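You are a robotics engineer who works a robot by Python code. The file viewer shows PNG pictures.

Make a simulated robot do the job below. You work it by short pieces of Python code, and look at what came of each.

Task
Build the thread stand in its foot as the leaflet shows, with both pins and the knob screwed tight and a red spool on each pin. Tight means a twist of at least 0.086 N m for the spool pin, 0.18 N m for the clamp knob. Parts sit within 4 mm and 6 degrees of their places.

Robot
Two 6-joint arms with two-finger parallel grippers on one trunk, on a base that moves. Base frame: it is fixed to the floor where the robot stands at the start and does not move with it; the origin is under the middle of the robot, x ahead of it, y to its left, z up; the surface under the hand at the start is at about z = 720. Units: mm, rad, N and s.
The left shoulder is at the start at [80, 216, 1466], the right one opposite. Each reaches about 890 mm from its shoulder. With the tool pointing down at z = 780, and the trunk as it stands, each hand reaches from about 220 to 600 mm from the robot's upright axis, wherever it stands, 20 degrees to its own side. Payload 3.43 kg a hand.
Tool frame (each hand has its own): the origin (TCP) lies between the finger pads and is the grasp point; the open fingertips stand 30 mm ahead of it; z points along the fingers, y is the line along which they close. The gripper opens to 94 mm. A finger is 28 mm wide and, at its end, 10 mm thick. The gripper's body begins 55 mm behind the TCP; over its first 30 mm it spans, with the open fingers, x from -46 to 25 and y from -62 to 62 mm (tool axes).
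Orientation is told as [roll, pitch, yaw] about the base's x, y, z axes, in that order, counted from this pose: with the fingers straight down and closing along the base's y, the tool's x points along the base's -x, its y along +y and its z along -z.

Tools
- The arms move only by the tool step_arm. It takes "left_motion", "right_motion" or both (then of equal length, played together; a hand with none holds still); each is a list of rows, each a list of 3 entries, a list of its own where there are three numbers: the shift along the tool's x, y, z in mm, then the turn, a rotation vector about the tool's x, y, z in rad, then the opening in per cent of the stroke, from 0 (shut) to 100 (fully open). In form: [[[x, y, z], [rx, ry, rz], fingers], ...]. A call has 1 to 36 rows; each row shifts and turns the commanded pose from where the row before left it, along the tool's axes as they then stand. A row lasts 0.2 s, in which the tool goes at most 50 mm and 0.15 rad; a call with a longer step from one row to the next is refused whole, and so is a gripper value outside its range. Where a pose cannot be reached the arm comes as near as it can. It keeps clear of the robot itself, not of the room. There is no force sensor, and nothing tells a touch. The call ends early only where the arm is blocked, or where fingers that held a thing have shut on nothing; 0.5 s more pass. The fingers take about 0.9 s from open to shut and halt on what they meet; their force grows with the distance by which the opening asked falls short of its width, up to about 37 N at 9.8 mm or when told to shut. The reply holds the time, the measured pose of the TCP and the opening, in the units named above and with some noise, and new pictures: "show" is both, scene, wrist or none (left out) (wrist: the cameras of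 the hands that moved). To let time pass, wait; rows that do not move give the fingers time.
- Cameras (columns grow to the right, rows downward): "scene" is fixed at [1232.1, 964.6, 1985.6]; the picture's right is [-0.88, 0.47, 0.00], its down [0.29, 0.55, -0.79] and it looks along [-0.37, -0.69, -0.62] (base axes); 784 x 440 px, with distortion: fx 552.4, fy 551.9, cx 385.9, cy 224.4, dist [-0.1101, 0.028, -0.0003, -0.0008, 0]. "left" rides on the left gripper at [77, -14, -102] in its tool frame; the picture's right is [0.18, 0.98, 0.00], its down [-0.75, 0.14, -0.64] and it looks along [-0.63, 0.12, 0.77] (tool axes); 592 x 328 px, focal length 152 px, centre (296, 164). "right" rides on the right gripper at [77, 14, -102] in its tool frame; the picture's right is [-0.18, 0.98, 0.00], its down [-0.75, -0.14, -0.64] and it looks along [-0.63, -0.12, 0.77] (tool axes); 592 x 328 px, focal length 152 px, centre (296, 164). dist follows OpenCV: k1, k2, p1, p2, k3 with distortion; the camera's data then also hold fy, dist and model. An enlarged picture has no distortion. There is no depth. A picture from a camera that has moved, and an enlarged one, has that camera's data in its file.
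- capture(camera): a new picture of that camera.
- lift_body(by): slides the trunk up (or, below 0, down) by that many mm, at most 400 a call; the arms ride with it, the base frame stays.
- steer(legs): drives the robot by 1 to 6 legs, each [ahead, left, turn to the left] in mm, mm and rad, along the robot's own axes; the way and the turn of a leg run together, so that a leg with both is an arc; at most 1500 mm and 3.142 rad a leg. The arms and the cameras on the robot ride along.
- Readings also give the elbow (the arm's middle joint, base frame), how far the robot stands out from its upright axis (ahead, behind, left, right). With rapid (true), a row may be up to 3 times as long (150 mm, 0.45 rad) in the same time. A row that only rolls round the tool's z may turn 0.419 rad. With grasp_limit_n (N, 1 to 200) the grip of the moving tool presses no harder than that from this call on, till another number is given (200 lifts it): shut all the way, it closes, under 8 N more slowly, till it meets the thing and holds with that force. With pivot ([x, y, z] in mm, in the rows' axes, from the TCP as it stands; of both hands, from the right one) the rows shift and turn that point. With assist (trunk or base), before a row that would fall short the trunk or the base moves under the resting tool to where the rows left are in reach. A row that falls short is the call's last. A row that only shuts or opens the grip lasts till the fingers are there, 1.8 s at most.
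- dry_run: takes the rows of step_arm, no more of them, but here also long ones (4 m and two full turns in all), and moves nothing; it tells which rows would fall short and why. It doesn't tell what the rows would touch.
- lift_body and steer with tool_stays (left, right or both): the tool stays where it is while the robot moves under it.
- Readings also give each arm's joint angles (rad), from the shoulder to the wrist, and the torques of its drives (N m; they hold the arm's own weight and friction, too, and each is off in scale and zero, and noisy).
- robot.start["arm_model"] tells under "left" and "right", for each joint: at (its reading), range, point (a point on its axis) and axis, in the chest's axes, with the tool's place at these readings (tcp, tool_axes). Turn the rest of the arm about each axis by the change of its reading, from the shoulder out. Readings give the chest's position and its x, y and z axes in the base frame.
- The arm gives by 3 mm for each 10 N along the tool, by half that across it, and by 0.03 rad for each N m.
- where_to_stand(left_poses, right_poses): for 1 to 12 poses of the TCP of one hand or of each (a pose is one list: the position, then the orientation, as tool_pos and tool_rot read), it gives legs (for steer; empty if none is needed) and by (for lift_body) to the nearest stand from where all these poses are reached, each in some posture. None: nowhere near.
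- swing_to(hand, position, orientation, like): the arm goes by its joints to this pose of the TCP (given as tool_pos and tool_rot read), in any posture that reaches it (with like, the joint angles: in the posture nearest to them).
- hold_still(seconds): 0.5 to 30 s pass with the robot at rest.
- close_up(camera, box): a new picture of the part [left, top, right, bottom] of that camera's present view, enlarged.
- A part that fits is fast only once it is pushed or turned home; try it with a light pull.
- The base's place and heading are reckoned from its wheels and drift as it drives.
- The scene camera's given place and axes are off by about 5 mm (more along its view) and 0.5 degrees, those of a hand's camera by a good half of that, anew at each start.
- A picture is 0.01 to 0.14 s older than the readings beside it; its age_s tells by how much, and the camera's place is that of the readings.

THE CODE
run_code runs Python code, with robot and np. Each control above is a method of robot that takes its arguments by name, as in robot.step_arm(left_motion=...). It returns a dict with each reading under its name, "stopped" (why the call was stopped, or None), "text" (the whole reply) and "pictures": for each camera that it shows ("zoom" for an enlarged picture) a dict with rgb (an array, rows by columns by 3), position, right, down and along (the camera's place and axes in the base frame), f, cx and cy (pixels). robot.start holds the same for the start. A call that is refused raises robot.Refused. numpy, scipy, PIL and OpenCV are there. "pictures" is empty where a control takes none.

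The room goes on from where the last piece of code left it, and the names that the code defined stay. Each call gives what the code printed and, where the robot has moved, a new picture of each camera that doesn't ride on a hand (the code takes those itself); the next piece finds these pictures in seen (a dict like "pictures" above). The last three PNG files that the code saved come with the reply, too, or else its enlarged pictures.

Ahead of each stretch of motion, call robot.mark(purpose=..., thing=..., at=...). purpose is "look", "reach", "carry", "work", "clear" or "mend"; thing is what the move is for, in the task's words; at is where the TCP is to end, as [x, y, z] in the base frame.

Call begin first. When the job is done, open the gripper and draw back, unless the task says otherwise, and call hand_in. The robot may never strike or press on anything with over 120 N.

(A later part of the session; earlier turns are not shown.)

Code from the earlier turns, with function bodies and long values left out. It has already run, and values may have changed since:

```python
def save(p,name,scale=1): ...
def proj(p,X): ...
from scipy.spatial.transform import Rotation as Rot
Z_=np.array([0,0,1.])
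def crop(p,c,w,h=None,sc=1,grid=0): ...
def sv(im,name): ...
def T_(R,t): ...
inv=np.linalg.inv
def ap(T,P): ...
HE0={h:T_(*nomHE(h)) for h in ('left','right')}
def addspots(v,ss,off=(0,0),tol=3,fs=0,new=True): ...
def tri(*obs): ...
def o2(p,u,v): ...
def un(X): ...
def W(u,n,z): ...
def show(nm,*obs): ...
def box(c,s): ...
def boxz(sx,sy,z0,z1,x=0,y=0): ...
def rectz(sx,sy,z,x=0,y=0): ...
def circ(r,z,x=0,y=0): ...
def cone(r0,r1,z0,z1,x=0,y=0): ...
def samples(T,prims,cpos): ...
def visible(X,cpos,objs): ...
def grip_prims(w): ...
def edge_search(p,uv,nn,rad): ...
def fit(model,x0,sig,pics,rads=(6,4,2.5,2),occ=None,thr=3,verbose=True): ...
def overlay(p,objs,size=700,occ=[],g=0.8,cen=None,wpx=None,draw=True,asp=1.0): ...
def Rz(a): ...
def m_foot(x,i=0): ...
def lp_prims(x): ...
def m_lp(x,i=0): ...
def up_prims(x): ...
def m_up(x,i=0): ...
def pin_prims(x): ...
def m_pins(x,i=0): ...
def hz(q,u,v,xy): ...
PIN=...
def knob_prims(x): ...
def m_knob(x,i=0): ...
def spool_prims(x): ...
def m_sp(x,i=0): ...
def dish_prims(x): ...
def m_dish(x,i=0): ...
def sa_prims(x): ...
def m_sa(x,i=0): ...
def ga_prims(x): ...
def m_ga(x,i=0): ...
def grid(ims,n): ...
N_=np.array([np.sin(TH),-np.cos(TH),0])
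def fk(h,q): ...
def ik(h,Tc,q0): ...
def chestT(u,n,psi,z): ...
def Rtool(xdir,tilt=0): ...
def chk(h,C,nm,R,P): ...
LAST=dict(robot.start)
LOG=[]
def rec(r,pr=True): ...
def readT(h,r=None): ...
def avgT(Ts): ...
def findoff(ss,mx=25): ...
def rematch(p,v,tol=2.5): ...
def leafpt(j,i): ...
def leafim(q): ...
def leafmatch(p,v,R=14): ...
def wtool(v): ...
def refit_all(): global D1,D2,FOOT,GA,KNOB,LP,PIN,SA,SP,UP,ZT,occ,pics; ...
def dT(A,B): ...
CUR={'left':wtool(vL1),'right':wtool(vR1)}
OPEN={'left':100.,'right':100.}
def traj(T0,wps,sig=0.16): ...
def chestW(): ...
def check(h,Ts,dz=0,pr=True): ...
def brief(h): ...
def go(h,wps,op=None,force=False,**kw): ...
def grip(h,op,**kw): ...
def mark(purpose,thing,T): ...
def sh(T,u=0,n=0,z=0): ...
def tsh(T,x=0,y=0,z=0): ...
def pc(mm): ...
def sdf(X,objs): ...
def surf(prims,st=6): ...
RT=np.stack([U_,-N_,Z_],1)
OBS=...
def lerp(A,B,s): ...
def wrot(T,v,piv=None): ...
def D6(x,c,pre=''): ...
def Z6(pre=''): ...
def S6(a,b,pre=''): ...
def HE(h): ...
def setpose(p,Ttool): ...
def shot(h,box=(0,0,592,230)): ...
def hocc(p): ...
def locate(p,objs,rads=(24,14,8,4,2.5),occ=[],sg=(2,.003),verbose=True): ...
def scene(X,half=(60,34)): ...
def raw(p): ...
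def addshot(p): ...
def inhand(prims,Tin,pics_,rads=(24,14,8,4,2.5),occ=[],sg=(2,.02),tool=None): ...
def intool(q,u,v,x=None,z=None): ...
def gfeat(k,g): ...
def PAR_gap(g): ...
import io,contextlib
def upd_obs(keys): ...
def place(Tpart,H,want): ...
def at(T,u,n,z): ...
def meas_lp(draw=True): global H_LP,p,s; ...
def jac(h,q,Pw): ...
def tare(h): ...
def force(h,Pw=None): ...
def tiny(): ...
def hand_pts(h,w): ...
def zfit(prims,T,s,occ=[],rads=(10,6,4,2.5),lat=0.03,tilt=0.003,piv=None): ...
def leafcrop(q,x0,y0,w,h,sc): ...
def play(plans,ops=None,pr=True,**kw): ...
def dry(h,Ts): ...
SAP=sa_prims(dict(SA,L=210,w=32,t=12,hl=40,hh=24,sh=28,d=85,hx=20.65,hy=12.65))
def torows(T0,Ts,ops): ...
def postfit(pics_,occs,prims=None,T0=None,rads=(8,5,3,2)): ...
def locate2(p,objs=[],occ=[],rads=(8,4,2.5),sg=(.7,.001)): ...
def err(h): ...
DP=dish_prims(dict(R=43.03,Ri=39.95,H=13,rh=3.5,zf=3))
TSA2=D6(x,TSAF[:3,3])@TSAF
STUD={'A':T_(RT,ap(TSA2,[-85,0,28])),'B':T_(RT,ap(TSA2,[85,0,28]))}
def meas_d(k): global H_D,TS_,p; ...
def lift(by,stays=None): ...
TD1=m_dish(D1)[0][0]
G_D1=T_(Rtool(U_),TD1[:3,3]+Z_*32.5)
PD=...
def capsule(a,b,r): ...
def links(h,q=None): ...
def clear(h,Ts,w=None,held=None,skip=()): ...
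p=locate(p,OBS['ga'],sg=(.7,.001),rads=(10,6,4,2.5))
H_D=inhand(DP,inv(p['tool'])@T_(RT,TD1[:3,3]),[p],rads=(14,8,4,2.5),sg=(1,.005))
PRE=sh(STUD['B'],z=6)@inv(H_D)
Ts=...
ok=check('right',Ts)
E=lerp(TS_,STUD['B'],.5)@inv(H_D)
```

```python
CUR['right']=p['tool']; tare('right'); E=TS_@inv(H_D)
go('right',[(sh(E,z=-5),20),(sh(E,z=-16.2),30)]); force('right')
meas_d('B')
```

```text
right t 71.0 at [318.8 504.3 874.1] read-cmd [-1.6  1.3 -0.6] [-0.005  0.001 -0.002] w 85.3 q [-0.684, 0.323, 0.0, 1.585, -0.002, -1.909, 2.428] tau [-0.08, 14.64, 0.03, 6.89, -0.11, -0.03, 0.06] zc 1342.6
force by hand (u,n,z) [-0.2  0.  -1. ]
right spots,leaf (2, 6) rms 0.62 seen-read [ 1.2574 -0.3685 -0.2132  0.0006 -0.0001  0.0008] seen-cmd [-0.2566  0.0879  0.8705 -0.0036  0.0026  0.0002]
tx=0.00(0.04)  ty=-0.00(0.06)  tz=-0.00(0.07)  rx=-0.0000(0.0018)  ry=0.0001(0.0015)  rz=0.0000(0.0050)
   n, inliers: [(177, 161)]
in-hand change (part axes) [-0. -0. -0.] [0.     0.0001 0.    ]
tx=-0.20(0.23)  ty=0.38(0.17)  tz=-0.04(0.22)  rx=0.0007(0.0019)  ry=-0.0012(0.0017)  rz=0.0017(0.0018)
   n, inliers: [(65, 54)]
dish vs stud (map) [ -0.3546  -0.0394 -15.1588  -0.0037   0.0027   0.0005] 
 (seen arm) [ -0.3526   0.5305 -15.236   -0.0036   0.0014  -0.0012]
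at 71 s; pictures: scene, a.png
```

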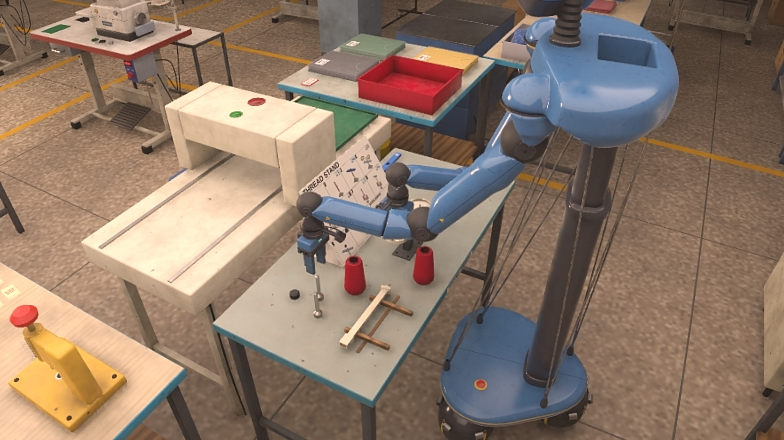

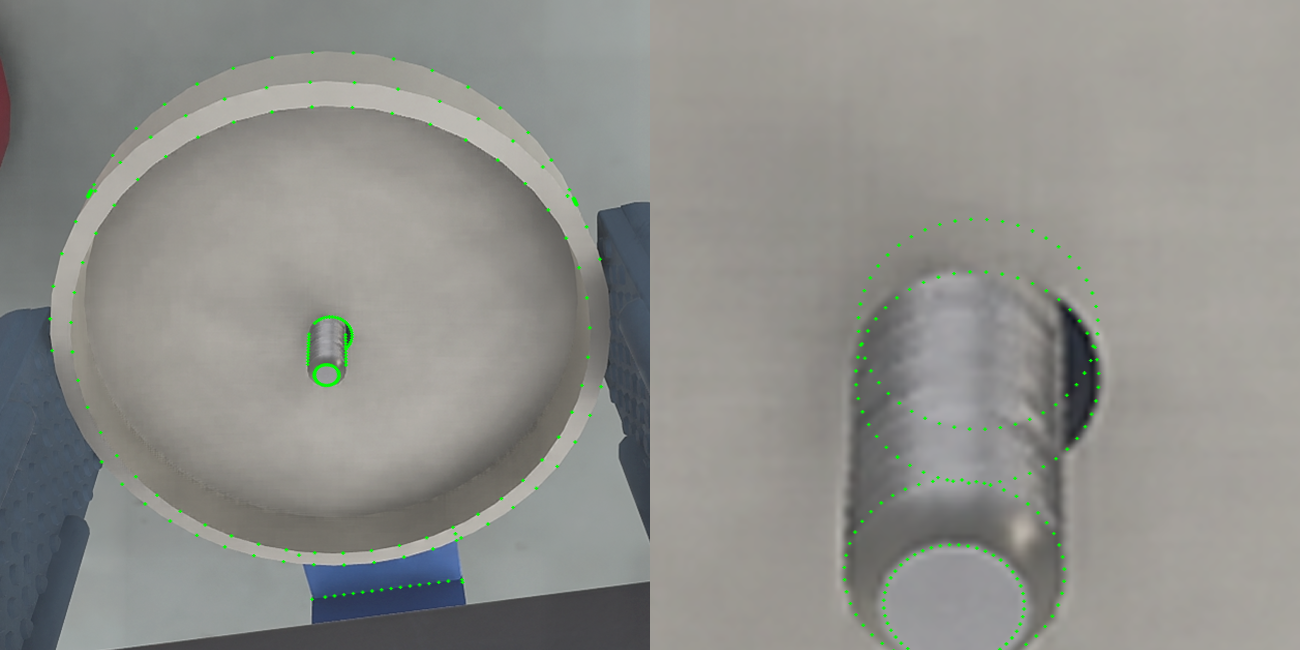

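```python
OBS['dB']=[(sh(STUD['B'],z=-16),[cone(43,43,0,13)])]
PARK=at(CUR['right'],-120,650,945)
mark('clear','second dish',PARK); grip('right',100); lift(56)
U0=CUR['right']
Ts=traj(U0,[(at(U0,305,612,935),200),(at(U0,120,625,935),220),(PARK,220)])
ok=check('right',Ts); clear('right',Ts,94)
if ok and dry('right',Ts): play({'right':Ts},{'right':[100]*8+[pc(52)]},grasp_limit_n=200)
PINP=pin_prims(dict(R=13.17,h1=14.9,h2=22.8,r=5.85,H=100.1,r2=3.45))
TP1,TP2=[T_(RT,m[0][:3,3]) for m in m_pins(PIN)]
G_P=T_(Rtool(-N_),TP2[:3,3]+Z_*76)
pre=sh(G_P,z=70)
Ts=traj(CUR['left'],[(pre,150)]); check('left',Ts+[G_P])
mark('reach','first spool pin',G_P); play({'left':Ts},{'left':pc(36)})
p=shot('left',(0,0,592,215)); p=locate(p,[(TP1,PINP),(TP2,PINP)]+OBS['knob']+OBS['sp2'],rads=(14,8,4,2.5),sg=(1,.001)); PP=p
sv(overlay(p,[(TP1,PINP),(TP2,PINP)]+OBS['knob'],700,hocc(p)),'a.png')
```

```text
right t 71.7 at [318.8 504.3 874.1] read-cmd [-1.5  1.5 -1.1] [-0.005  0.001 -0.002] w 93.9 q [-0.684, 0.325, 0.0, 1.583, -0.002, -1.908, 2.428] tau [0.28, 14.25, -0.23, 7.42, 0.04, 0.07, 0.01] zc 1342.6
trunk 56.0
left t 72.9 at [583.  642.9 939.7] read-cmd [-0.3 -1.1 -0.8] [ 0.001 -0.003 -0.001] w 44.1 q [0.176, 0.578, 0.0, 1.204, -0.003, -1.775, -0.353] tau [0.25, 18.73, 0.27, 8.25, -0.05, -0.11, -0.03] zc 1397.4
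right t 72.9 at [318.8 504.3 930.1] read-cmd [-0.2 -0.1  0.5] [-0.005  0.001 -0.002] w 93.9 q [-0.684, 0.325, 0.0, 1.583, -0.002, -1.909, 2.428] tau [0.04, 15.11, 0.32, 7.81, 0.03, -0.08, 0.01] zc 1397.4
right 15 rows: err 0.0 margin 0.04 maxstep 0.11 minelbow 1.33 elbowz 1057 min|q6| 1.83 end [ 0.37  0.32  0.    1.63 -0.01 -1.96  1.37]
right hand {'leaflet': (54, 10), 'lp': (43, 4), 'sa': (47, 1), 'dA': (53, 6), 'dB': (46, 0)}
  arm {}
every row is in reach
right t 76.3 at [-120.  650.  945.] read-cmd [-1.   0.7  0.5] [-0.004  0.006  0.001] w 51.8 q [0.37, 0.325, 0.0, 1.632, 0.002, -1.958, 1.372] tau [-0.33, 14.04, 0.08, 7.47, -0.07, 0.06, 0.06] zc 1397.4
left 6 rows: err 0.0 margin 0.24 maxstep 0.46 minelbow 0.49 elbowz 1113 min|q6| 1.21 end [ 0.18  0.71  0.    0.49 -0.   -1.21 -0.35]
left t 77.7 at [584.4 642.5 864.7] read-cmd [-1.   0.7 -0.6] [0.006 0.    0.004] w 35.6 q [0.18, 0.593, 0.0, 0.942, -0.002, -1.539, -0.347] tau [-0.05, 18.27, 0.37, 7.77, 0.01, -0.18, 0.01] zc 1397.4
tx=-0.73(0.03)  ty=-1.04(0.03)  tz=-0.37(0.04)  rx=-0.0005(0.0003)  ry=0.0013(0.0004)  rz=-0.0010(0.0002)
   n, inliers: [(669, 469)]
left seen-read [ 1.1798 -0.4678  0.3715 -0.0003  0.0013  0.001 ] seen-cmd [-0.0253  0.0749 -0.6635  0.0051  0.0017  0.0048]
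at 78 s; pictures: scene, a.png
```

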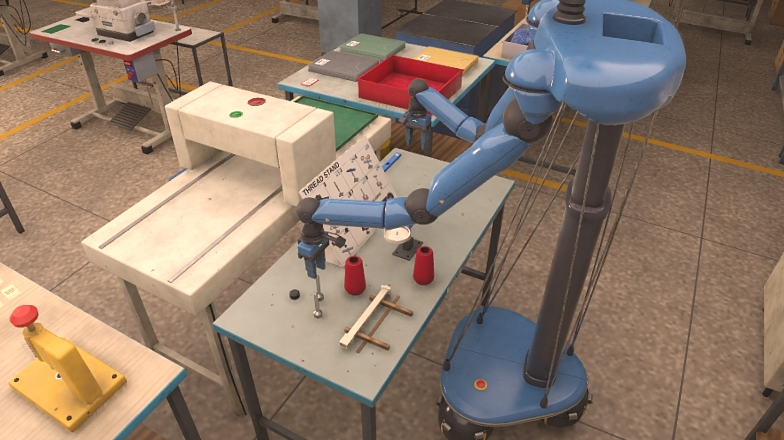

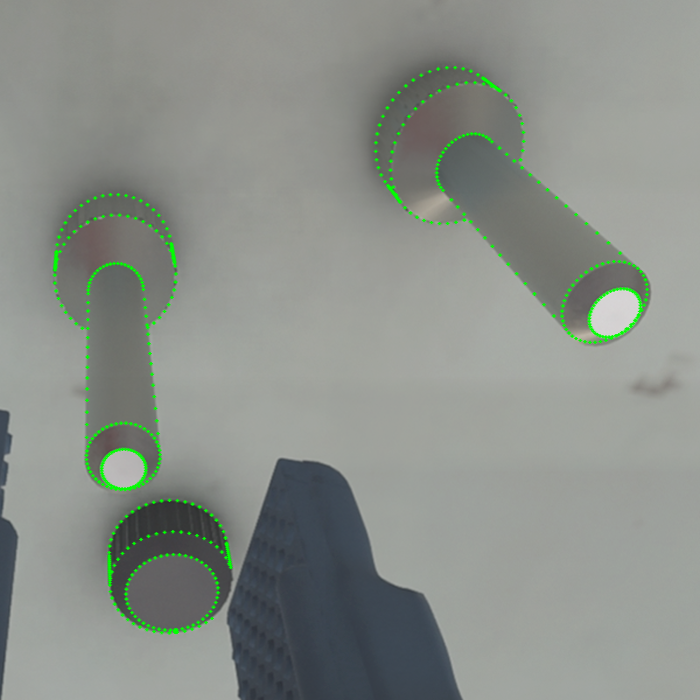

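```python
def rebase(h,T,g=0.5): CUR[h]=T_(lerp(CUR[h],T,g)[:3,:3],T[:3,3])
rebase('left',PP['tool'])
go('left',[(G_P,90)]); grip('left',0,grasp_limit_n=25)
p=shot('left',(0,0,592,215)); p=locate(p,[(TP1,PINP)]+OBS['knob']+OBS['sp2'],rads=(14,8,4,2.5),sg=(1,.001)); PP=p
s=scene(TP2[:3,3]+Z_*40)
H_P=inhand(PINP,inv(p['tool'])@TP2,[p,s],rads=(10,6,4,2.5),sg=(1,.01),occ=[(TP1,PINP)]); print(H_P)
sv(np.hstack([overlay(q,[(p['tool']@H_P,PINP)],600,hocc(p)+[(TP1,PINP)]) for q in(p,s)]),'a.png')
```

```text
left t 79.9 at [584.4 642.5 794.7] read-cmd [-1.3  1.6  0.2] [ 0.002 -0.004 -0.004] w 35.6 q [0.182, 0.714, 0.0, 0.494, 0.003, -1.211, -0.356] tau [-0.32, 19.22, 0.2, 6.23, -0.05, -0.03, 0.08] zc 1397.4
left t 81.4 at [584.4 642.5 794.7] read-cmd [-1.2  1.4  0.4] [ 0.002 -0.004 -0.004] w 11.1 q [0.182, 0.716, 0.0, 0.49, 0.002, -1.21, -0.356] tau [-0.48, 18.84, 0.4, 6.68, 0.06, -0.08, 0.09] zc 1397.4
tx=0.18(0.02)  ty=-0.99(0.02)  tz=0.30(0.02)  rx=-0.0006(0.0004)  ry=0.0005(0.0006)  rz=0.0002(0.0003)
   n, inliers: [(229, 140)]
left seen-read [ 0.3953 -0.9296 -0.2986  0.0003  0.0007 -0.0002] seen-cmd [-0.2386  0.0451  0.2395  0.0025 -0.002  -0.0041]
tx=-0.48(0.10)  ty=0.39(0.09)  tz=0.19(0.15)  rx=-0.0032(0.0010)  ry=-0.0006(0.0012)  rz=0.0000(0.0100)
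   n, inliers: [(119, 82), (77, 75)]
in-hand change (part axes) [-0.28  0.36  0.19] [-0.003   0.0012  0.    ]
[[ 0.0041  1.      0.0055  0.2106]
 [ 1.     -0.0041 -0.0008  0.1061]
 [-0.0008  0.0055 -1.     76.046 ]
 [ 0.      0.      0.      1.    ]]
at 81 s; pictures: scene, a.png
```

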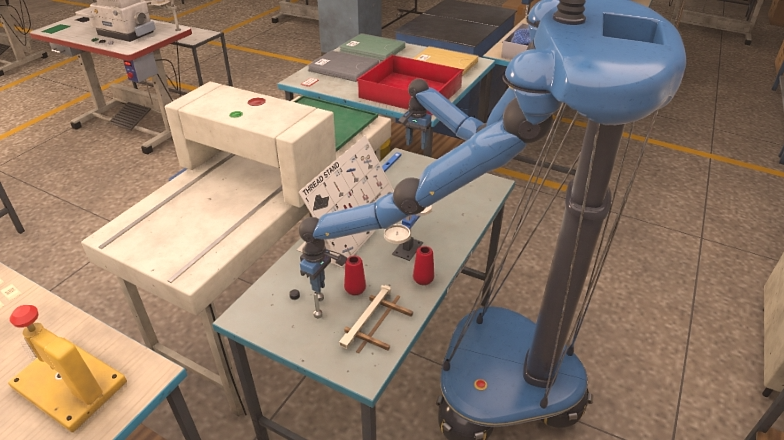

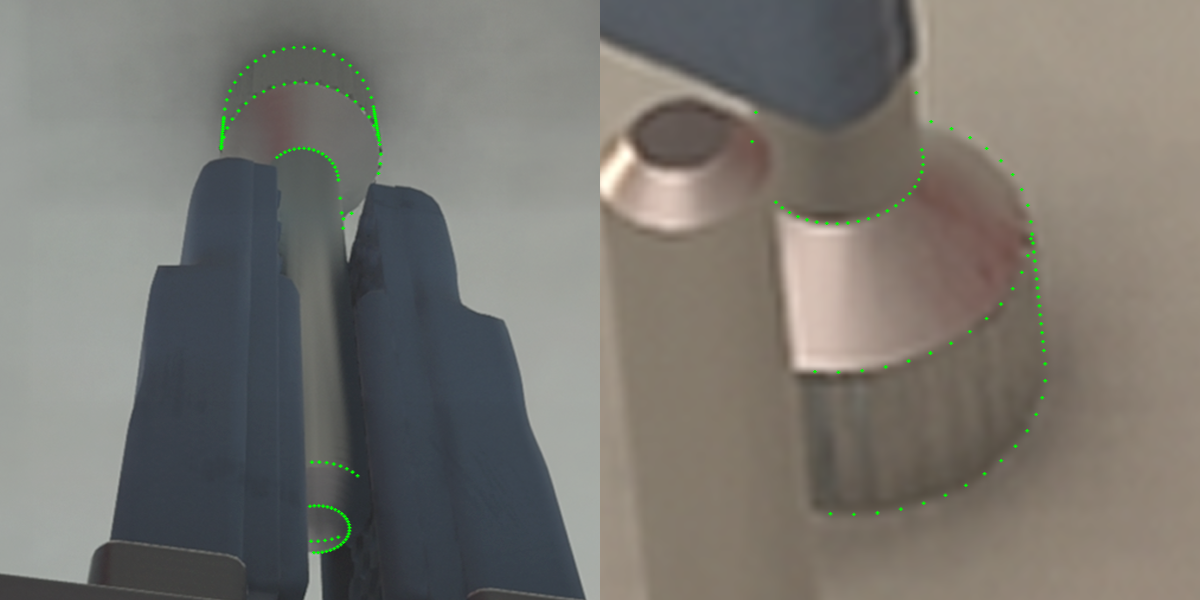

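```python
rebase('left',PP['tool']); del OBS['pin2']
def yawT(T,a): return wrot(T,Z_*a)
def over(Tt,H,Rt):
    "tool pose with orientation Rt that puts the held part's origin at Tt's position"
    return T_(Rt,Tt[:3,3]-Rt@H[:3,3])
R0_=Rtool(-N_); q=ik('left',inv(chestW())@over(STUD['B'],H_P,R0_),LAST['left_joint angles'])[0]; aB=2.88-q[6]; print(q,aB)
PRE=over(sh(STUD['B'],z=4),H_P,Rz(aB)@R0_)
U0=CUR['left']
Ts=traj(U0,[(sh(U0,z=25),90),(yawT(sh(U0,z=150,u=-25,n=-5),aB*.42),200),(T_(Rz(aB*.8)@R0_,W(385,585,952)),200),(T_(PRE[:3,:3],W(322,520,942)),150),(PRE,40)])
ok=check('left',Ts); clear('left',Ts,12,(H_P,PINP))
if ok and dry('left',Ts):
    mark('carry','first spool pin',PRE); play({'left':Ts})
def meas_p(k,usescene=False):
    global p,H_P,TS_,s
    p=locate2(shot('left',(0,0,592,215)))
    H_P=inhand(PINP,H_P,[p],rads=(8,4,2.5),sg=(.3,.005)); TP=p['tool']@H_P
    TD=sh(STUD[k],z=-16); c=STUD[k][:3,3]; oc=OBS['lp']+hocc(p)+[(TP,PINP)]+OBS.get('pB',[])
    dp=DP[:2]+[cone(43,43,0,3)]; od=[(T,[cone(43,43,0,13)]) for T,_ in OBS['dA' if k=='B' else 'dB']]
    x=fit(lambda x,i:[(D6(x,c)@TSA2,SAP[:2]),(D6(x,c)@T_(np.eye(3),[x['dx'],x['dy'],0])@TD,dp)],dict(Z6(),dx=0,dy=0),dict(tx=1,ty=1,tz=.5,rx=.005,ry=.005,rz=.005,dx=.3,dy=.3),[p],rads=(12,6,4,2.5),occ=[oc+od]); TS_=D6(x,c)@STUD[k]
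    print('pin vs stud (map)',dT(STUD[k],TP)[:3],'(seen arm)',dT(TS_,TP)[:3],'pin axis',un(TP[:3,2]))
    s=scene(c); o=[(TP,PINP),(D6(x,c)@TSA2,SAP),(D6(x,c)@TD,dp)]
    sv(np.hstack([overlay(p,o,650,oc+od),overlay(s,o,650,oc+od,cen=c+Z_*5,wpx=200)]),'a.png')
meas_p('B')
```

```text
[-0.3682  0.1181  0.      1.8753  0.0003 -1.9935  0.197 ] 2.683014917440772
left 26 rows: err 0.0 margin -0.00 maxstep 0.18 minelbow 0.51 elbowz 1042 min|q6| 1.22 end [-0.37  0.12  0.    1.89  0.   -2.01  2.88]
left hand {'table': (48, 0), 'pin1': (39, 0), 'knob': (57, 0), 'sp2': (44, 0), 'lp': (50, 25), 'sa': (51, 25), 'dB': (53, 25)}
  held {'table': (2, 0), 'pin1': (47, 0), 'knob': (52, 0), 'sp2': (34, 13), 'sa': (8, 23), 'dB': (7, 25)}
  arm {}
every row is in reach
left t 86.7 at [319.5 504.2 937.7] read-cmd [-0.9  0.   0.3] [-0.005 -0.001 -0.001] w 11.1 q [-0.37, 0.12, 0.0, 1.89, -0.002, -2.005, 2.882] tau [-0.1, 11.55, 0.63, 7.72, 0.1, 0.01, -0.01] zc 1397.4
left spots,leaf (15, 0) rms 0.48 seen-read [-0.1154 -0.0824  0.5399 -0.0008  0.0003  0.0009] seen-cmd [-0.6731 -0.119   0.2306 -0.0066  0.0002  0.0006]
tx=0.09(0.08)  ty=-0.08(0.16)  tz=0.11(0.20)  rx=0.0018(0.0014)  ry=-0.0026(0.0010)  rz=0.0000(0.0050)
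   n, inliers: [(119, 78)]
in-hand change (part axes) [-0.29 -0.02  0.11] [-0.0014  0.0028  0.    ]
tx=-0.12(0.11)  ty=0.44(0.10)  tz=0.16(0.13)  rx=-0.0019(0.0022)  ry=0.0009(0.0023)  rz=0.0010(0.0015)  dx=-0.27(0.10)  dy=-0.64(0.10)
   n, inliers: [(189, 181)]
pin vs stud (map) [-0.3817  0.494   4.3408] (seen arm) [-0.5205  0.9297  4.1812] pin axis [-0.0051 -0.0013  1.    ]
at 87 s; pictures: scene, a.png
```

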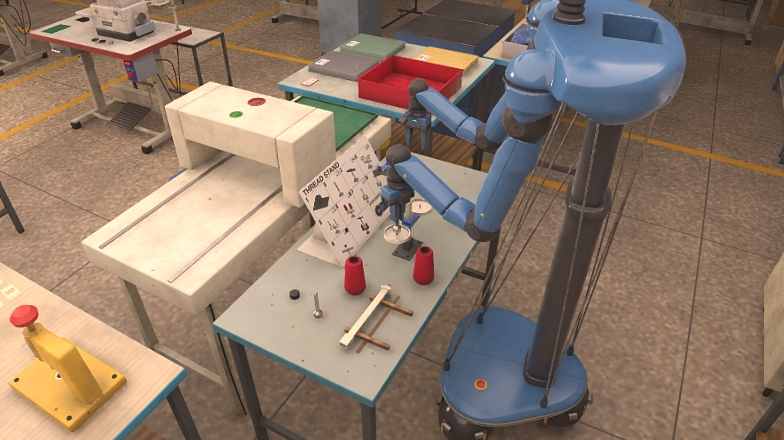

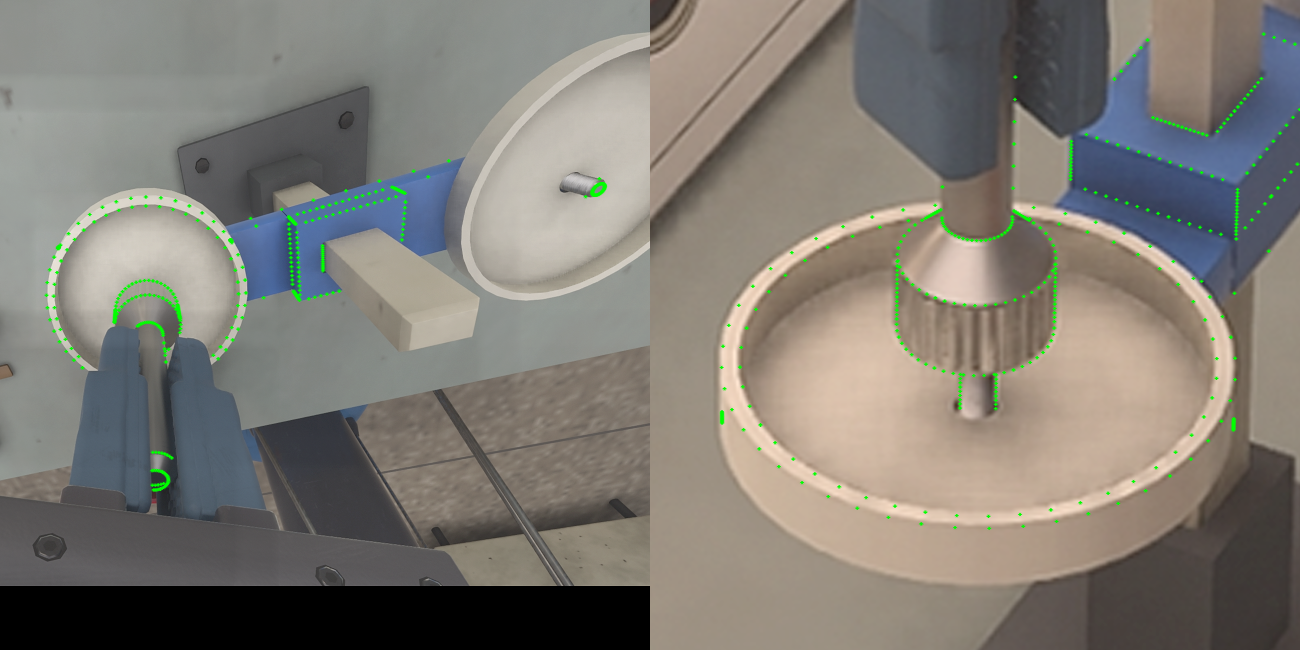

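```python
rebase('left',p['tool']); tare('left')
E=over(lerp(TS_,STUD['B'],.3),H_P,PRE[:3,:3])
go('left',[(sh(E,z=1),12),(sh(E,z=-3.5),10)]); force('left')
XA=dict(Z6(),dx=0,dy=0,ex=0,ey=0)
def meas_s(k,gap0=None,usescene=True,held=True,draw=True,size=600):
    global p,s,TS_,TPN,XA,H_P,TARM
    with contextlib.redirect_stdout(io.StringIO()): p=locate2(shot('left',(0,0,592,215)))
    c=TSA2[:3,3]; s=scene(lerp(STUD[k],TSA2,.5)[:3,3]); TP0=p['tool']@H_P if held else TPN; cp=TP0[:3,3]
    dp=DP[:2]+[cone(43,43,0,3)]; k2='A' if k=='B' else 'B'
    def mod(x,i):
        D=D6(x,c); return [(D@TSA2,SAP[:2]+SAP[3:]),(D@T_(np.eye(3),[x['dx'],x['dy'],-16])@STUD[k],dp),(D@T_(np.eye(3),[x['ex'],x['ey'],-16])@STUD[k2],dp),(D6(x,cp,'p')@TP0,PINP)]
    oc=OBS['lp']+hocc(p)+(OBS.get('pB',[]) if k=='A' else [])
    x=fit(mod,dict(XA,**Z6('p')),dict(tx=1,ty=1,tz=.5,rx=.02,ry=.02,rz=.02,dx=.3,dy=.3,ex=.3,ey=.3,ptx=.4,pty=.4,ptz=1,prx=.01,pry=.01),[p,s][:1+usescene],rads=(16,10,6,4,2.5),occ=[oc,oc+links('left')+[(p['tool']@HE0['left'],[box([0,0,-14],[36,34,40])])]],verbose=False)
    XA={q:x[q] for q in XA}; TS_=D6(x,c)@STUD[k]; TPN=D6(x,cp,'p')@TP0; TARM=D6(x,c)@TSA2
    print(' arm',dT(TSA2,TARM),'stud moved',dT(STUD[k],TS_)[:3].round(2),'\n pin vs stud',dT(TS_,TPN)[:3].round(2),'pin axis',un(TPN[:3,2])[:2],'pin in hand',(inv(p['tool'])@TPN)[:3,3].round(2),'seen-cmd',dT(CUR['left'],p['tool']))
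    if draw: sv(np.hstack([overlay(p,mod(x,0),size,oc,cen=cp,wpx=560),overlay(s,mod(x,0),size,oc,cen=cp+Z_*5,wpx=200)]),'a.png')
meas_s('B')
```

```text
left t 88.3 at [319.4 503.8 930.2] read-cmd [0.3 0.3 0.7] [ 0.004 -0.003 -0.001] w 11.1 q [-0.365, 0.115, 0.0, 1.873, 0.005, -1.99, 2.878] tau [-0.24, 11.44, 0.58, 7.55, 0.02, -0.02, 0.0] zc 1397.4
force by hand (u,n,z) [ 0.2 -0.1 -0.3]
 arm [ 0.2118 -0.3034  0.2077 -0.0007 -0.0006  0.0025] stud moved [ 0.23 -0.54  0.16] 
 pin vs stud [ 0.26 -0.1  -3.08] pin axis [-0.0015  0.0066] pin in hand [ 0.22 -0.24 75.96] seen-cmd [ 0.6949 -0.2206  0.4824  0.0021 -0.0044  0.0001]
at 88 s; pictures: scene, a.png
```

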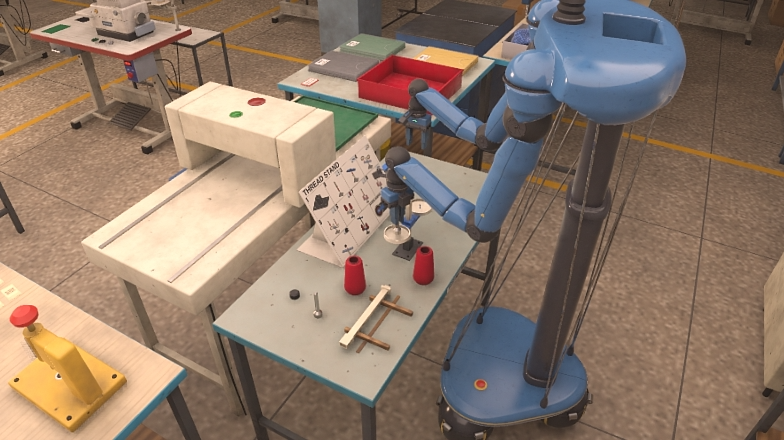

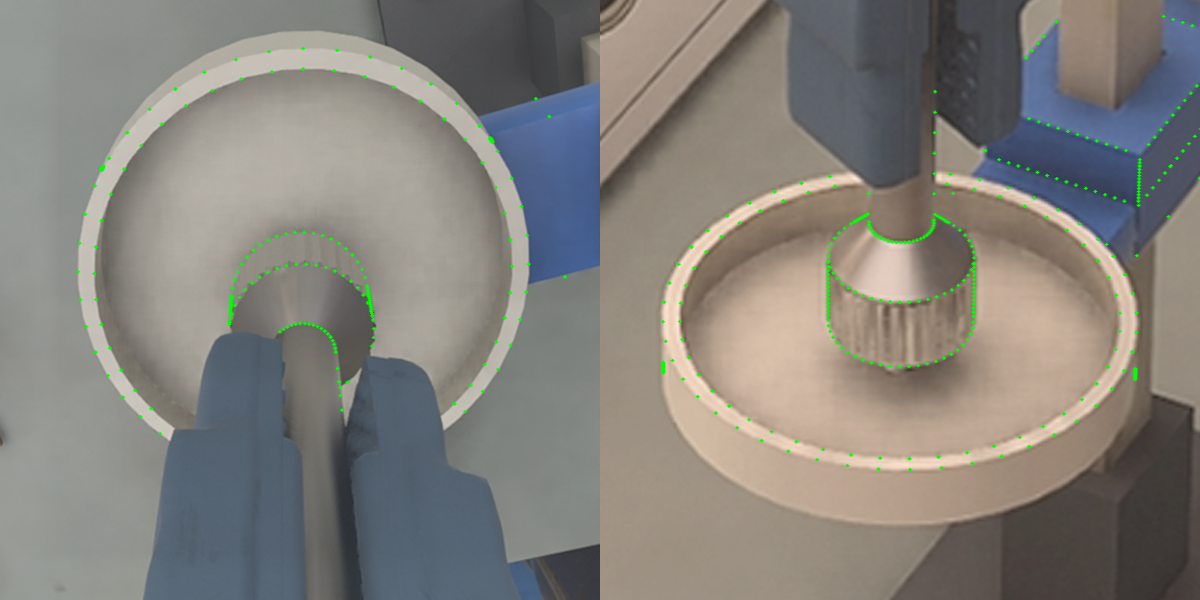

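```python
go('left',[(sh(CUR['left'],z=-6),12)]); force('left'); meas_s('B')
```

```text
left t 89.4 at [319.4 503.8 924.2] read-cmd [0.4 0.5 1.4] [ 0.001 -0.003 -0.001] w 11.1 q [-0.365, 0.11, 0.0, 1.861, 0.003, -1.97, 2.878] tau [-0.16, 10.79, 0.19, 7.47, 0.0, 0.02, 0.09] zc 1397.4
force by hand (u,n,z) [ 0.3  0.1 -1.4]
 arm [ 0.1783  0.0026  0.2088  0.004  -0.0019  0.0091] stud moved [ 0.23 -0.66  0.05] 
 pin vs stud [ 0.26  0.03 -8.89] pin axis [-0.0012  0.0053] pin in hand [ 0.18 -0.17 75.99] seen-cmd [ 0.714  -0.2853  0.5927  0.0004 -0.004   0.0005]
at 90 s; pictures: scene, a.png
```

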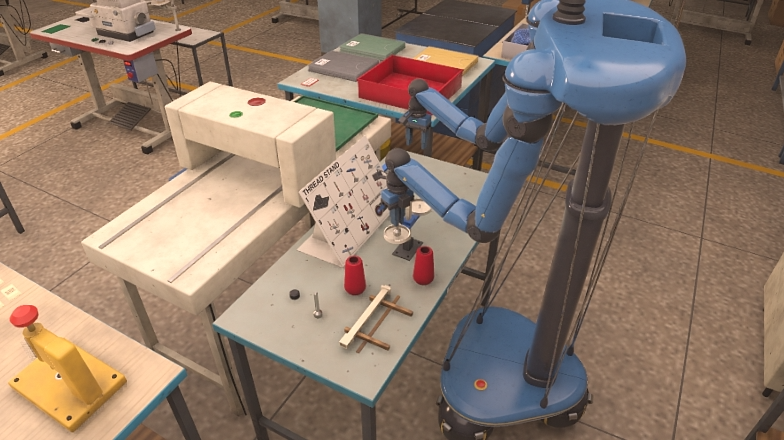

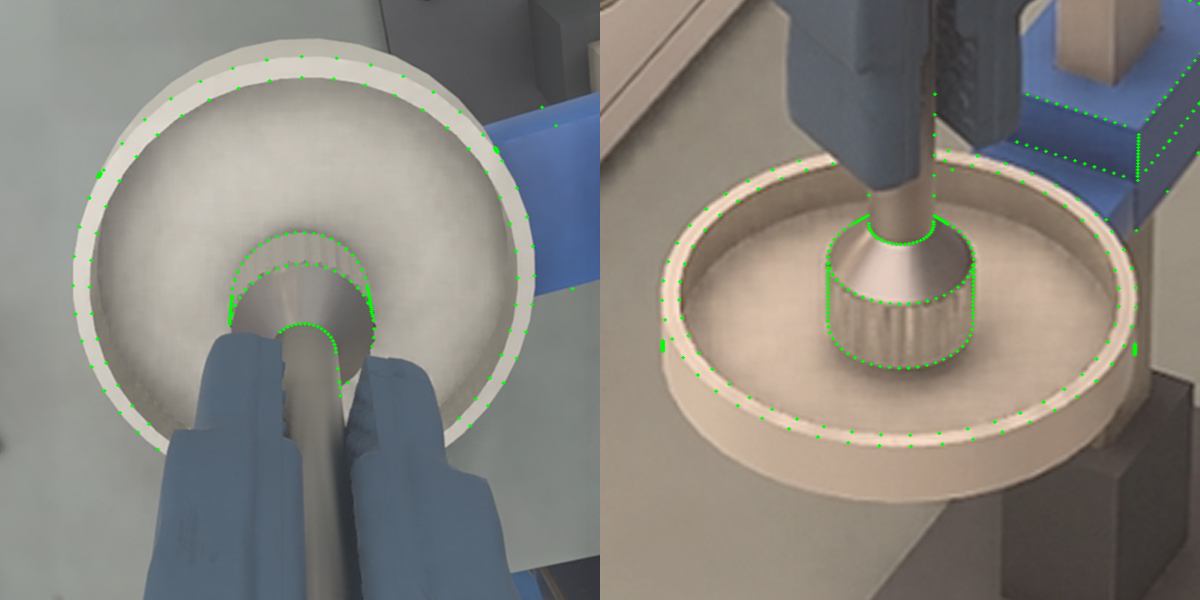

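```python
go('left',[(sh(CUR['left'],z=-3.2),12)]); force('left'); meas_s('B')
```

```text
left t 90.6 at [319.4 503.8 921. ] read-cmd [0.7 1.7 3.1] [-0.001 -0.012  0.   ] w 11.1 q [-0.361, 0.11, 0.0, 1.855, 0.014, -1.963, 2.876] tau [-0.75, 8.33, 0.47, 5.2, 0.26, 0.1, 0.04] zc 1397.3
force by hand (u,n,z) [-1.1  0.2 -8.6]
 arm [-0.9728  0.2309  0.3491  0.0038 -0.0133  0.0075] stud moved [-0.61 -0.31 -0.78] 
 pin vs stud [ 0.19  0.06 -8.91] pin axis [0.0083 0.0036] pin in hand [ 0.17 -0.12 76.06] seen-cmd [ 0.4916  0.0272  3.0078 -0.001  -0.0125 -0.0003]
at 91 s; pictures: scene, a.png
```

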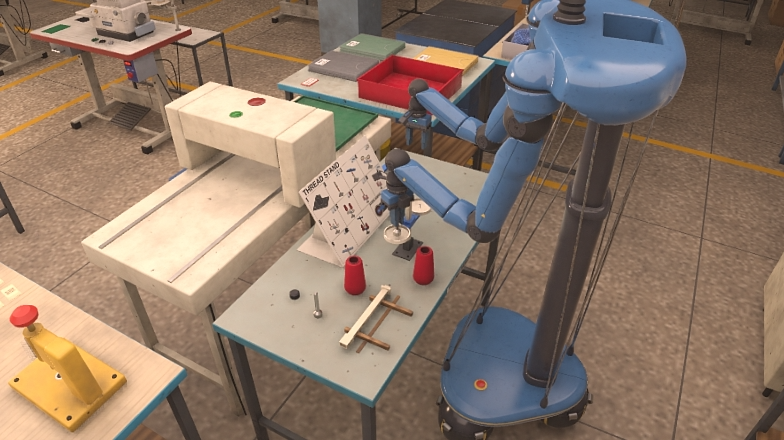

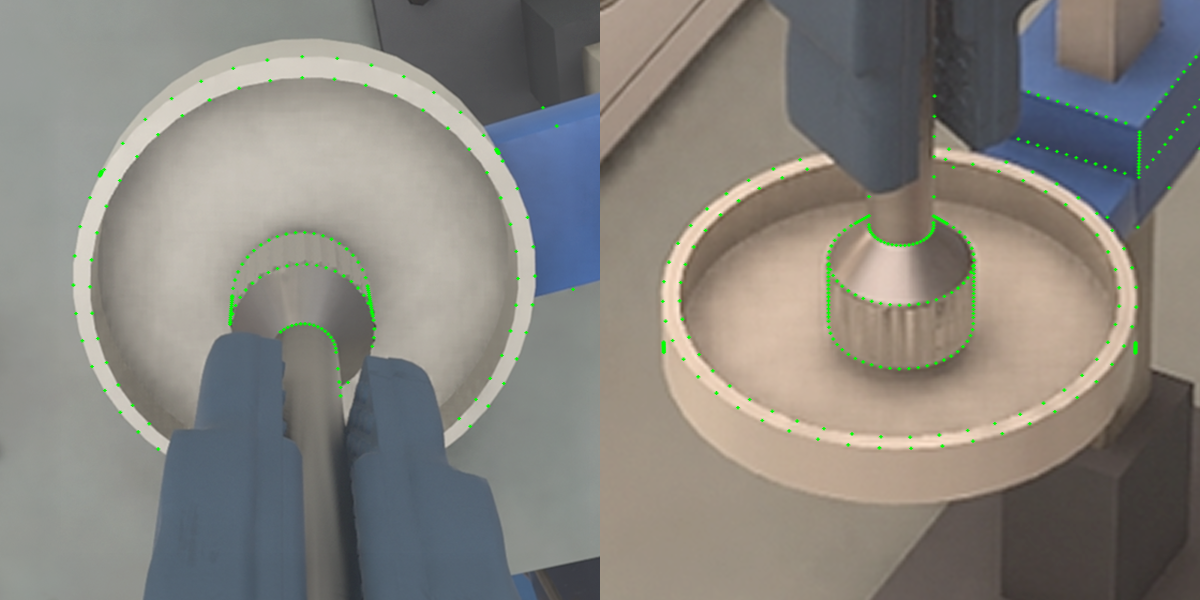

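```python
def rolls(T0,ang,dz=0,step=0.41,piv=(0,0)):
    n=int(np.ceil(abs(ang)/step))+1; w=np.ones(n); w[0]=w[-1]=0.5; c=np.cumsum(w)/w.sum(); Pv=T_(np.eye(3),[piv[0],piv[1],0])
    return [T0@Pv@T_(Rz(ang*f),[0,0,dz*f])@inv(Pv) for f in c]
Ts=rolls(CUR['left'],5.74); check('left',Ts); clear('left',Ts,12)
mark('work','first spool pin',Ts[-1])
play({'left':Ts}); force('left'); meas_s('B')
```

```text
left 16 rows: err 0.0 margin 0.05 maxstep 0.38 minelbow 1.85 elbowz 1041 min|q6| 1.95 end [-0.37  0.11  0.    1.85  0.   -1.95 -2.86]
left hand {'lp': (49, 0), 'sa': (35, 3), 'dB': (36, 0)}
  arm {}
left t 94.2 at [319.4 503.8 921. ] read-cmd [ 0.6 -1.2  1.7] [ 0.003 -0.01  -0.009] w 11.1 q [-0.361, 0.11, 0.0, 1.854, 0.01, -1.965, -2.871] tau [0.17, 9.87, 0.14, 6.16, -0.07, -0.21, 0.03] zc 1397.2
force by hand (u,n,z) [ 0.9 -0.8 -4. ]
 arm [-0.5003  0.4093  0.3954  0.005  -0.0136  0.0145] stud moved [-0.13 -0.69 -0.76] 
 pin vs stud [ 0.02 -0.03 -9.87] pin axis [0.0099 0.0065] pin in hand [ 0.2   0.05 76.04] seen-cmd [ 0.6184 -0.2831  2.0655  0.001  -0.0094 -0.0066]
at 94 s; pictures: scene, a.png
```

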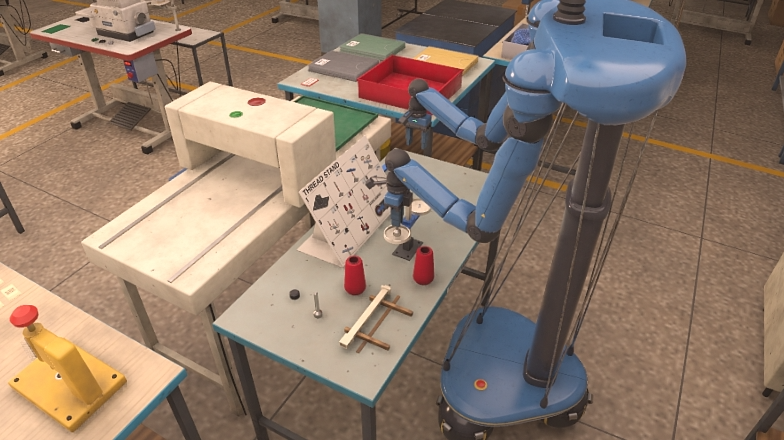

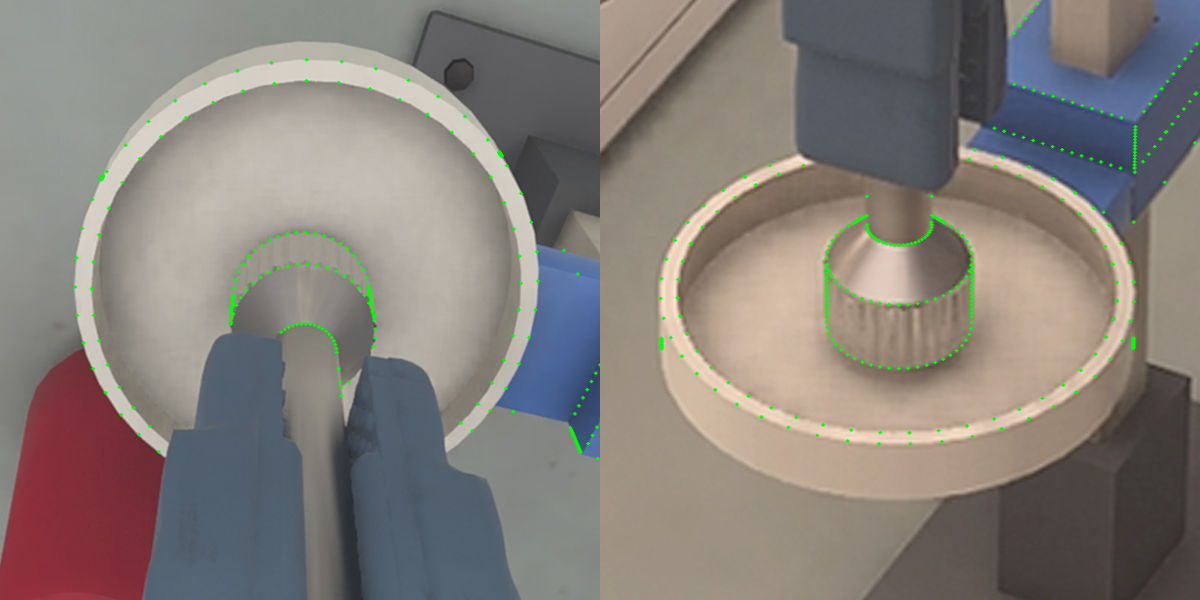

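```python
def stroke(h,opn,lim,fwd=5.74,back=5.74,feed=0.92,adj=(0,0,0),pr=True):
    T0=CUR[h]; B=rolls(T0,-back); B=[sh(T,*(np.array(adj)*(i+1)/len(B))) for i,T in enumerate(B)]
    F=rolls(B[-1],fwd,feed)
    return play({h:[T0]+B+[B[-1]]+F},{h:[pc(opn)]*(1+len(B))+[0]},grasp_limit_n=lim,pr=pr)
mark('work','first spool pin',sh(CUR['left'],z=-1))
try:
    stroke('left',26,25,adj=(-0.5,0.2,0),feed=1.3)
except robot.Refused as e: print('refused',e)
else: force('left'); meas_s('B',held=False)
```

```text
left t 103.3 at [318.9 504.  919.7] read-cmd [0.1 0.1 2. ] [ 0.004 -0.005 -0.005] w 11.1 q [-0.365, 0.11, 0.0, 1.848, 0.007, -1.962, -2.866] tau [-0.03, 9.27, -0.02, 6.33, -0.17, -0.15, 0.0] zc 1397.2
force by hand (u,n,z) [ 1.1 -0.5 -4.6]
 arm [-0.5205 -1.2514  0.3389 -0.0117 -0.0087  0.0023] stud moved [-0.28 -1.77 -0.41] 
 pin vs stud [ -0.09   0.21 -10.76] pin axis [ 0.0068 -0.0106] pin in hand [-0.82  0.2  75.04] seen-cmd [ 0.8338 -0.2803  1.8193  0.0017 -0.0061 -0.0041]
at 103 s; pictures: scene, a.png
```

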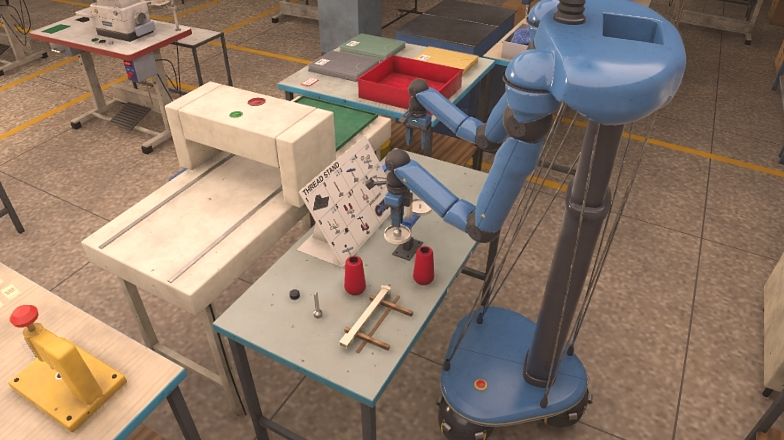

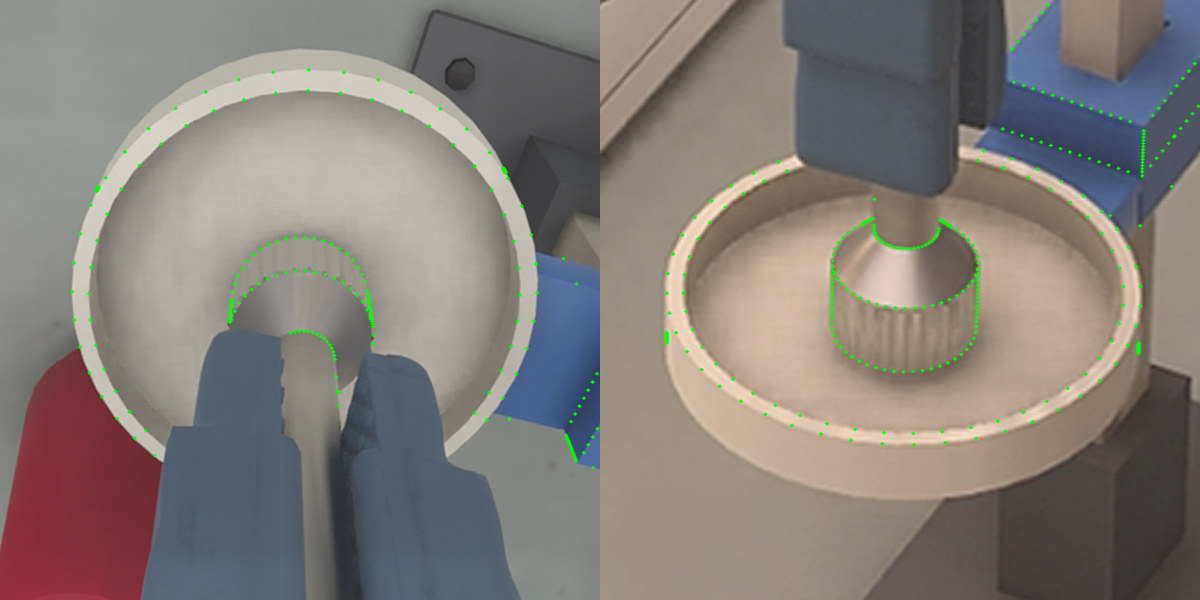

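```python
mark('work','first spool pin',sh(CUR['left'],z=-2))
stroke('left',26,25,adj=(0,0,0.5),feed=1.1)
stroke('left',26,25,feed=1.1); force('left'); meas_s('B',held=False)
```

```text
left t 112.3 at [318.9 504.  919.1] read-cmd [0.6 0.2 0.2] [ 0.001 -0.011 -0.004] w 11.1 q [-0.361, 0.106, 0.0, 1.845, 0.012, -1.951, -2.868] tau [-0.84, 9.97, 0.75, 6.28, -0.13, -0.13, -0.02] zc 1396.4
left t 121.4 at [318.9 504.  918. ] read-cmd [ 1.3 -0.1 -0.3] [-0.    -0.005 -0.003] w 11.1 q [-0.365, 0.105, 0.0, 1.841, 0.005, -1.946, -2.864] tau [-0.38, 10.1, 0.18, 7.23, -0.15, 0.24, 0.06] zc 1396.4
force by hand (u,n,z) [ 0.5  1.1 -3.3]
 arm [ 0.0705 -0.8416  0.3727 -0.0093 -0.0053 -0.003 ] stud moved [ 0.22 -0.84 -0.07] 
 pin vs stud [ -0.16   0.18 -12.72] pin axis [ 0.0045 -0.0089] pin in hand [-0.19  0.16 72.71] seen-cmd [ 1.0283 -0.3455 -0.4371 -0.0029 -0.0042 -0.003 ]
at 121 s; pictures: scene, a.png
```

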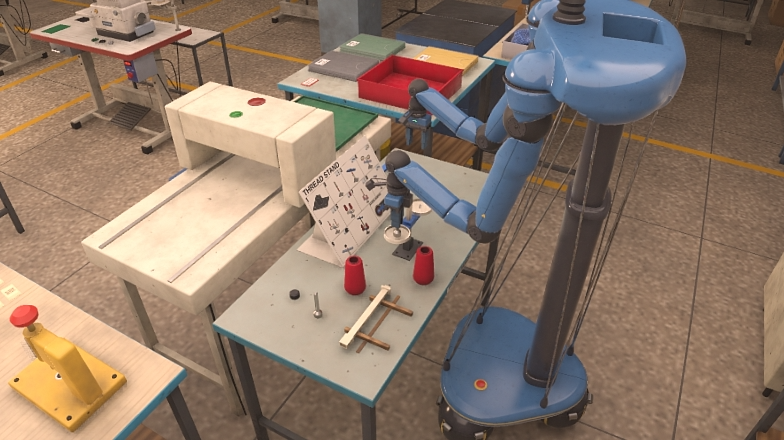

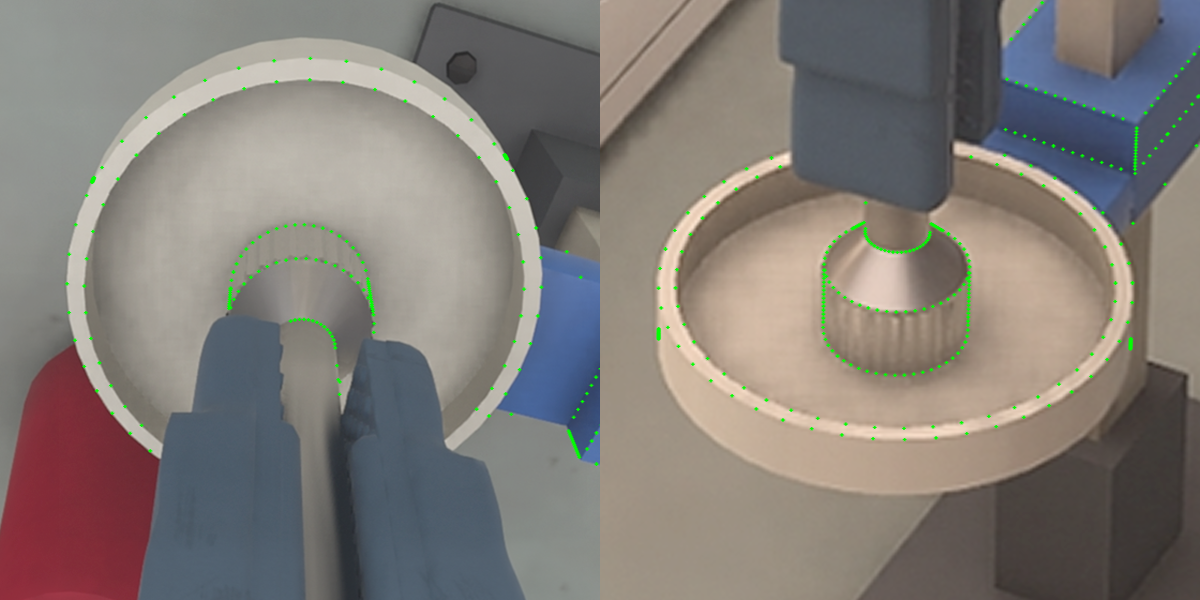

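```python
print('roll torque so far',np.mean([l['left_joint torques'][6] for l in LOG]),np.std([l['left_joint torques'][6] for l in LOG]),len(LOG))
mark('work','first spool pin',CUR['left'])
stroke('left',26,25,fwd=2.5,feed=0.5,adj=(-0.5,0,0.5)); tot=2.5
def t7(h='left'): return LAST[h+'_joint torques'][6]
while t7()>-0.15 and tot<4.1:
    play({'left':rolls(CUR['left'],0.5,0.08,step=0.25)}); tot+=0.5
print(tot); meas_s('B',held=False)
```

```text
roll torque so far 0.026304347826086965 0.04146023215880039 46
left t 129.5 at [318.4 504.  918. ] read-cmd [ 1.6 -0.4 -0.6] [-0.006 -0.003  0.005] w 11.4 q [-0.367, 0.099, 0.0, 1.847, 0.002, -1.941, 0.386] tau [-0.55, 9.62, 0.37, 6.54, -0.08, -0.63, -0.13] zc 1396.4
left t 130.5 at [318.4 504.  917.9] read-cmd [ 0.9  0.3 -1.5] [ 0.001 -0.     0.004] w 11.3 q [-0.367, 0.105, 0.0, 1.841, 0.002, -1.946, -0.117] tau [-0.32, 10.56, 0.05, 6.86, 0.23, -0.28, -0.21] zc 1396.4
3.0
 arm [-0.5165 -0.2101 -0.5177 -0.0452  0.0026 -0.0436] stud moved [-0.65  2.22 -0.24] 
 pin vs stud [  0.44   1.38 -12.75] pin axis [ 0.0055 -0.0192] pin in hand [-4.37  0.21 72.3 ] seen-cmd [ 1.9602 -0.1793 -0.9594  0.0013 -0.0006  0.0071]
at 130 s; pictures: scene, a.png
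```

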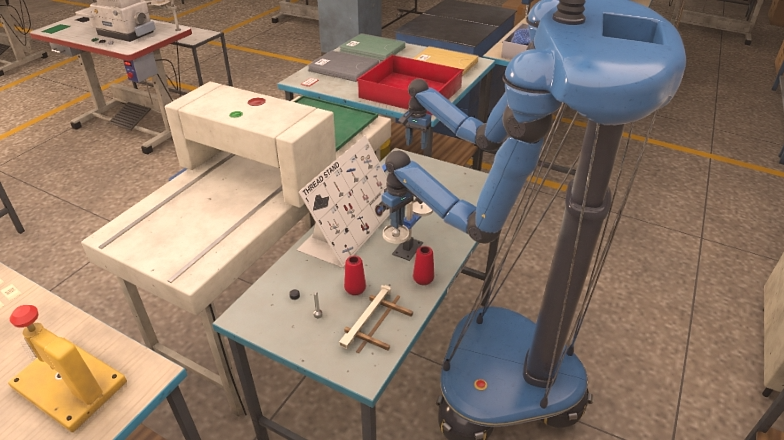

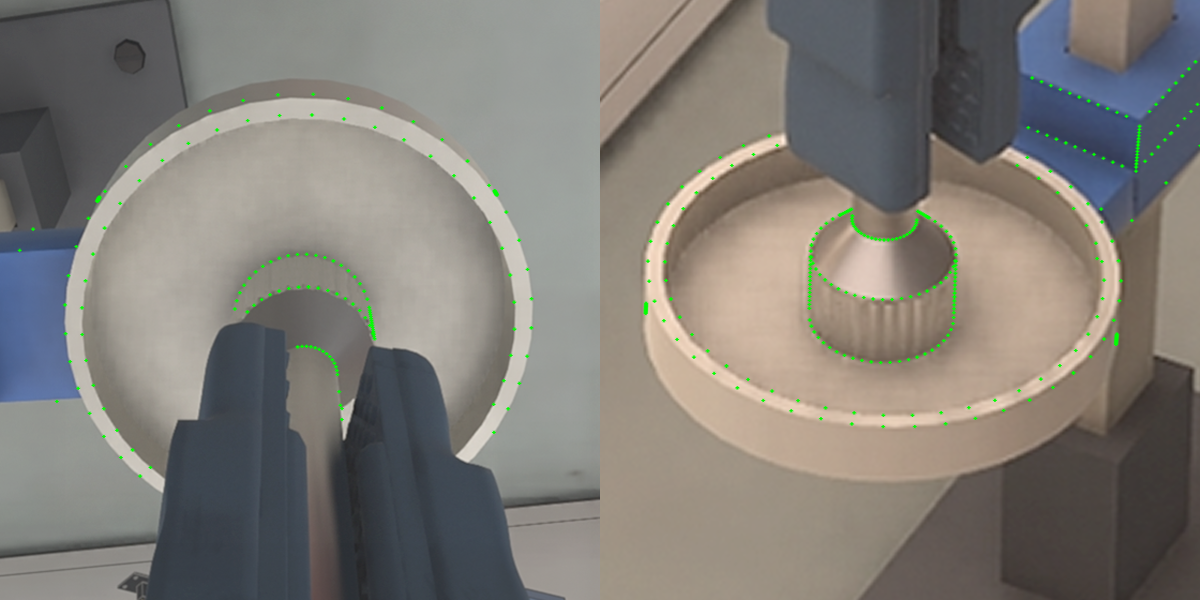

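```python
def avg7(h='left',n=2):
    v=[t7(h)]
    for i in range(n): rec(robot.hold_still(seconds=0.5),False); v.append(t7(h))
    print('roll torque',v,'twist %.3f'%(0.026-np.mean(v)))
avg7()
s=scene(TSA2[:3,3]+Z_*20); save(crop(s,proj(s,TSA2[:3,3]+Z_*30),480,400,2),'a.png')
```

```text
roll torque [-0.21, -0.08, -0.12] twist 0.163
at 131 s; pictures: scene, a.png
```

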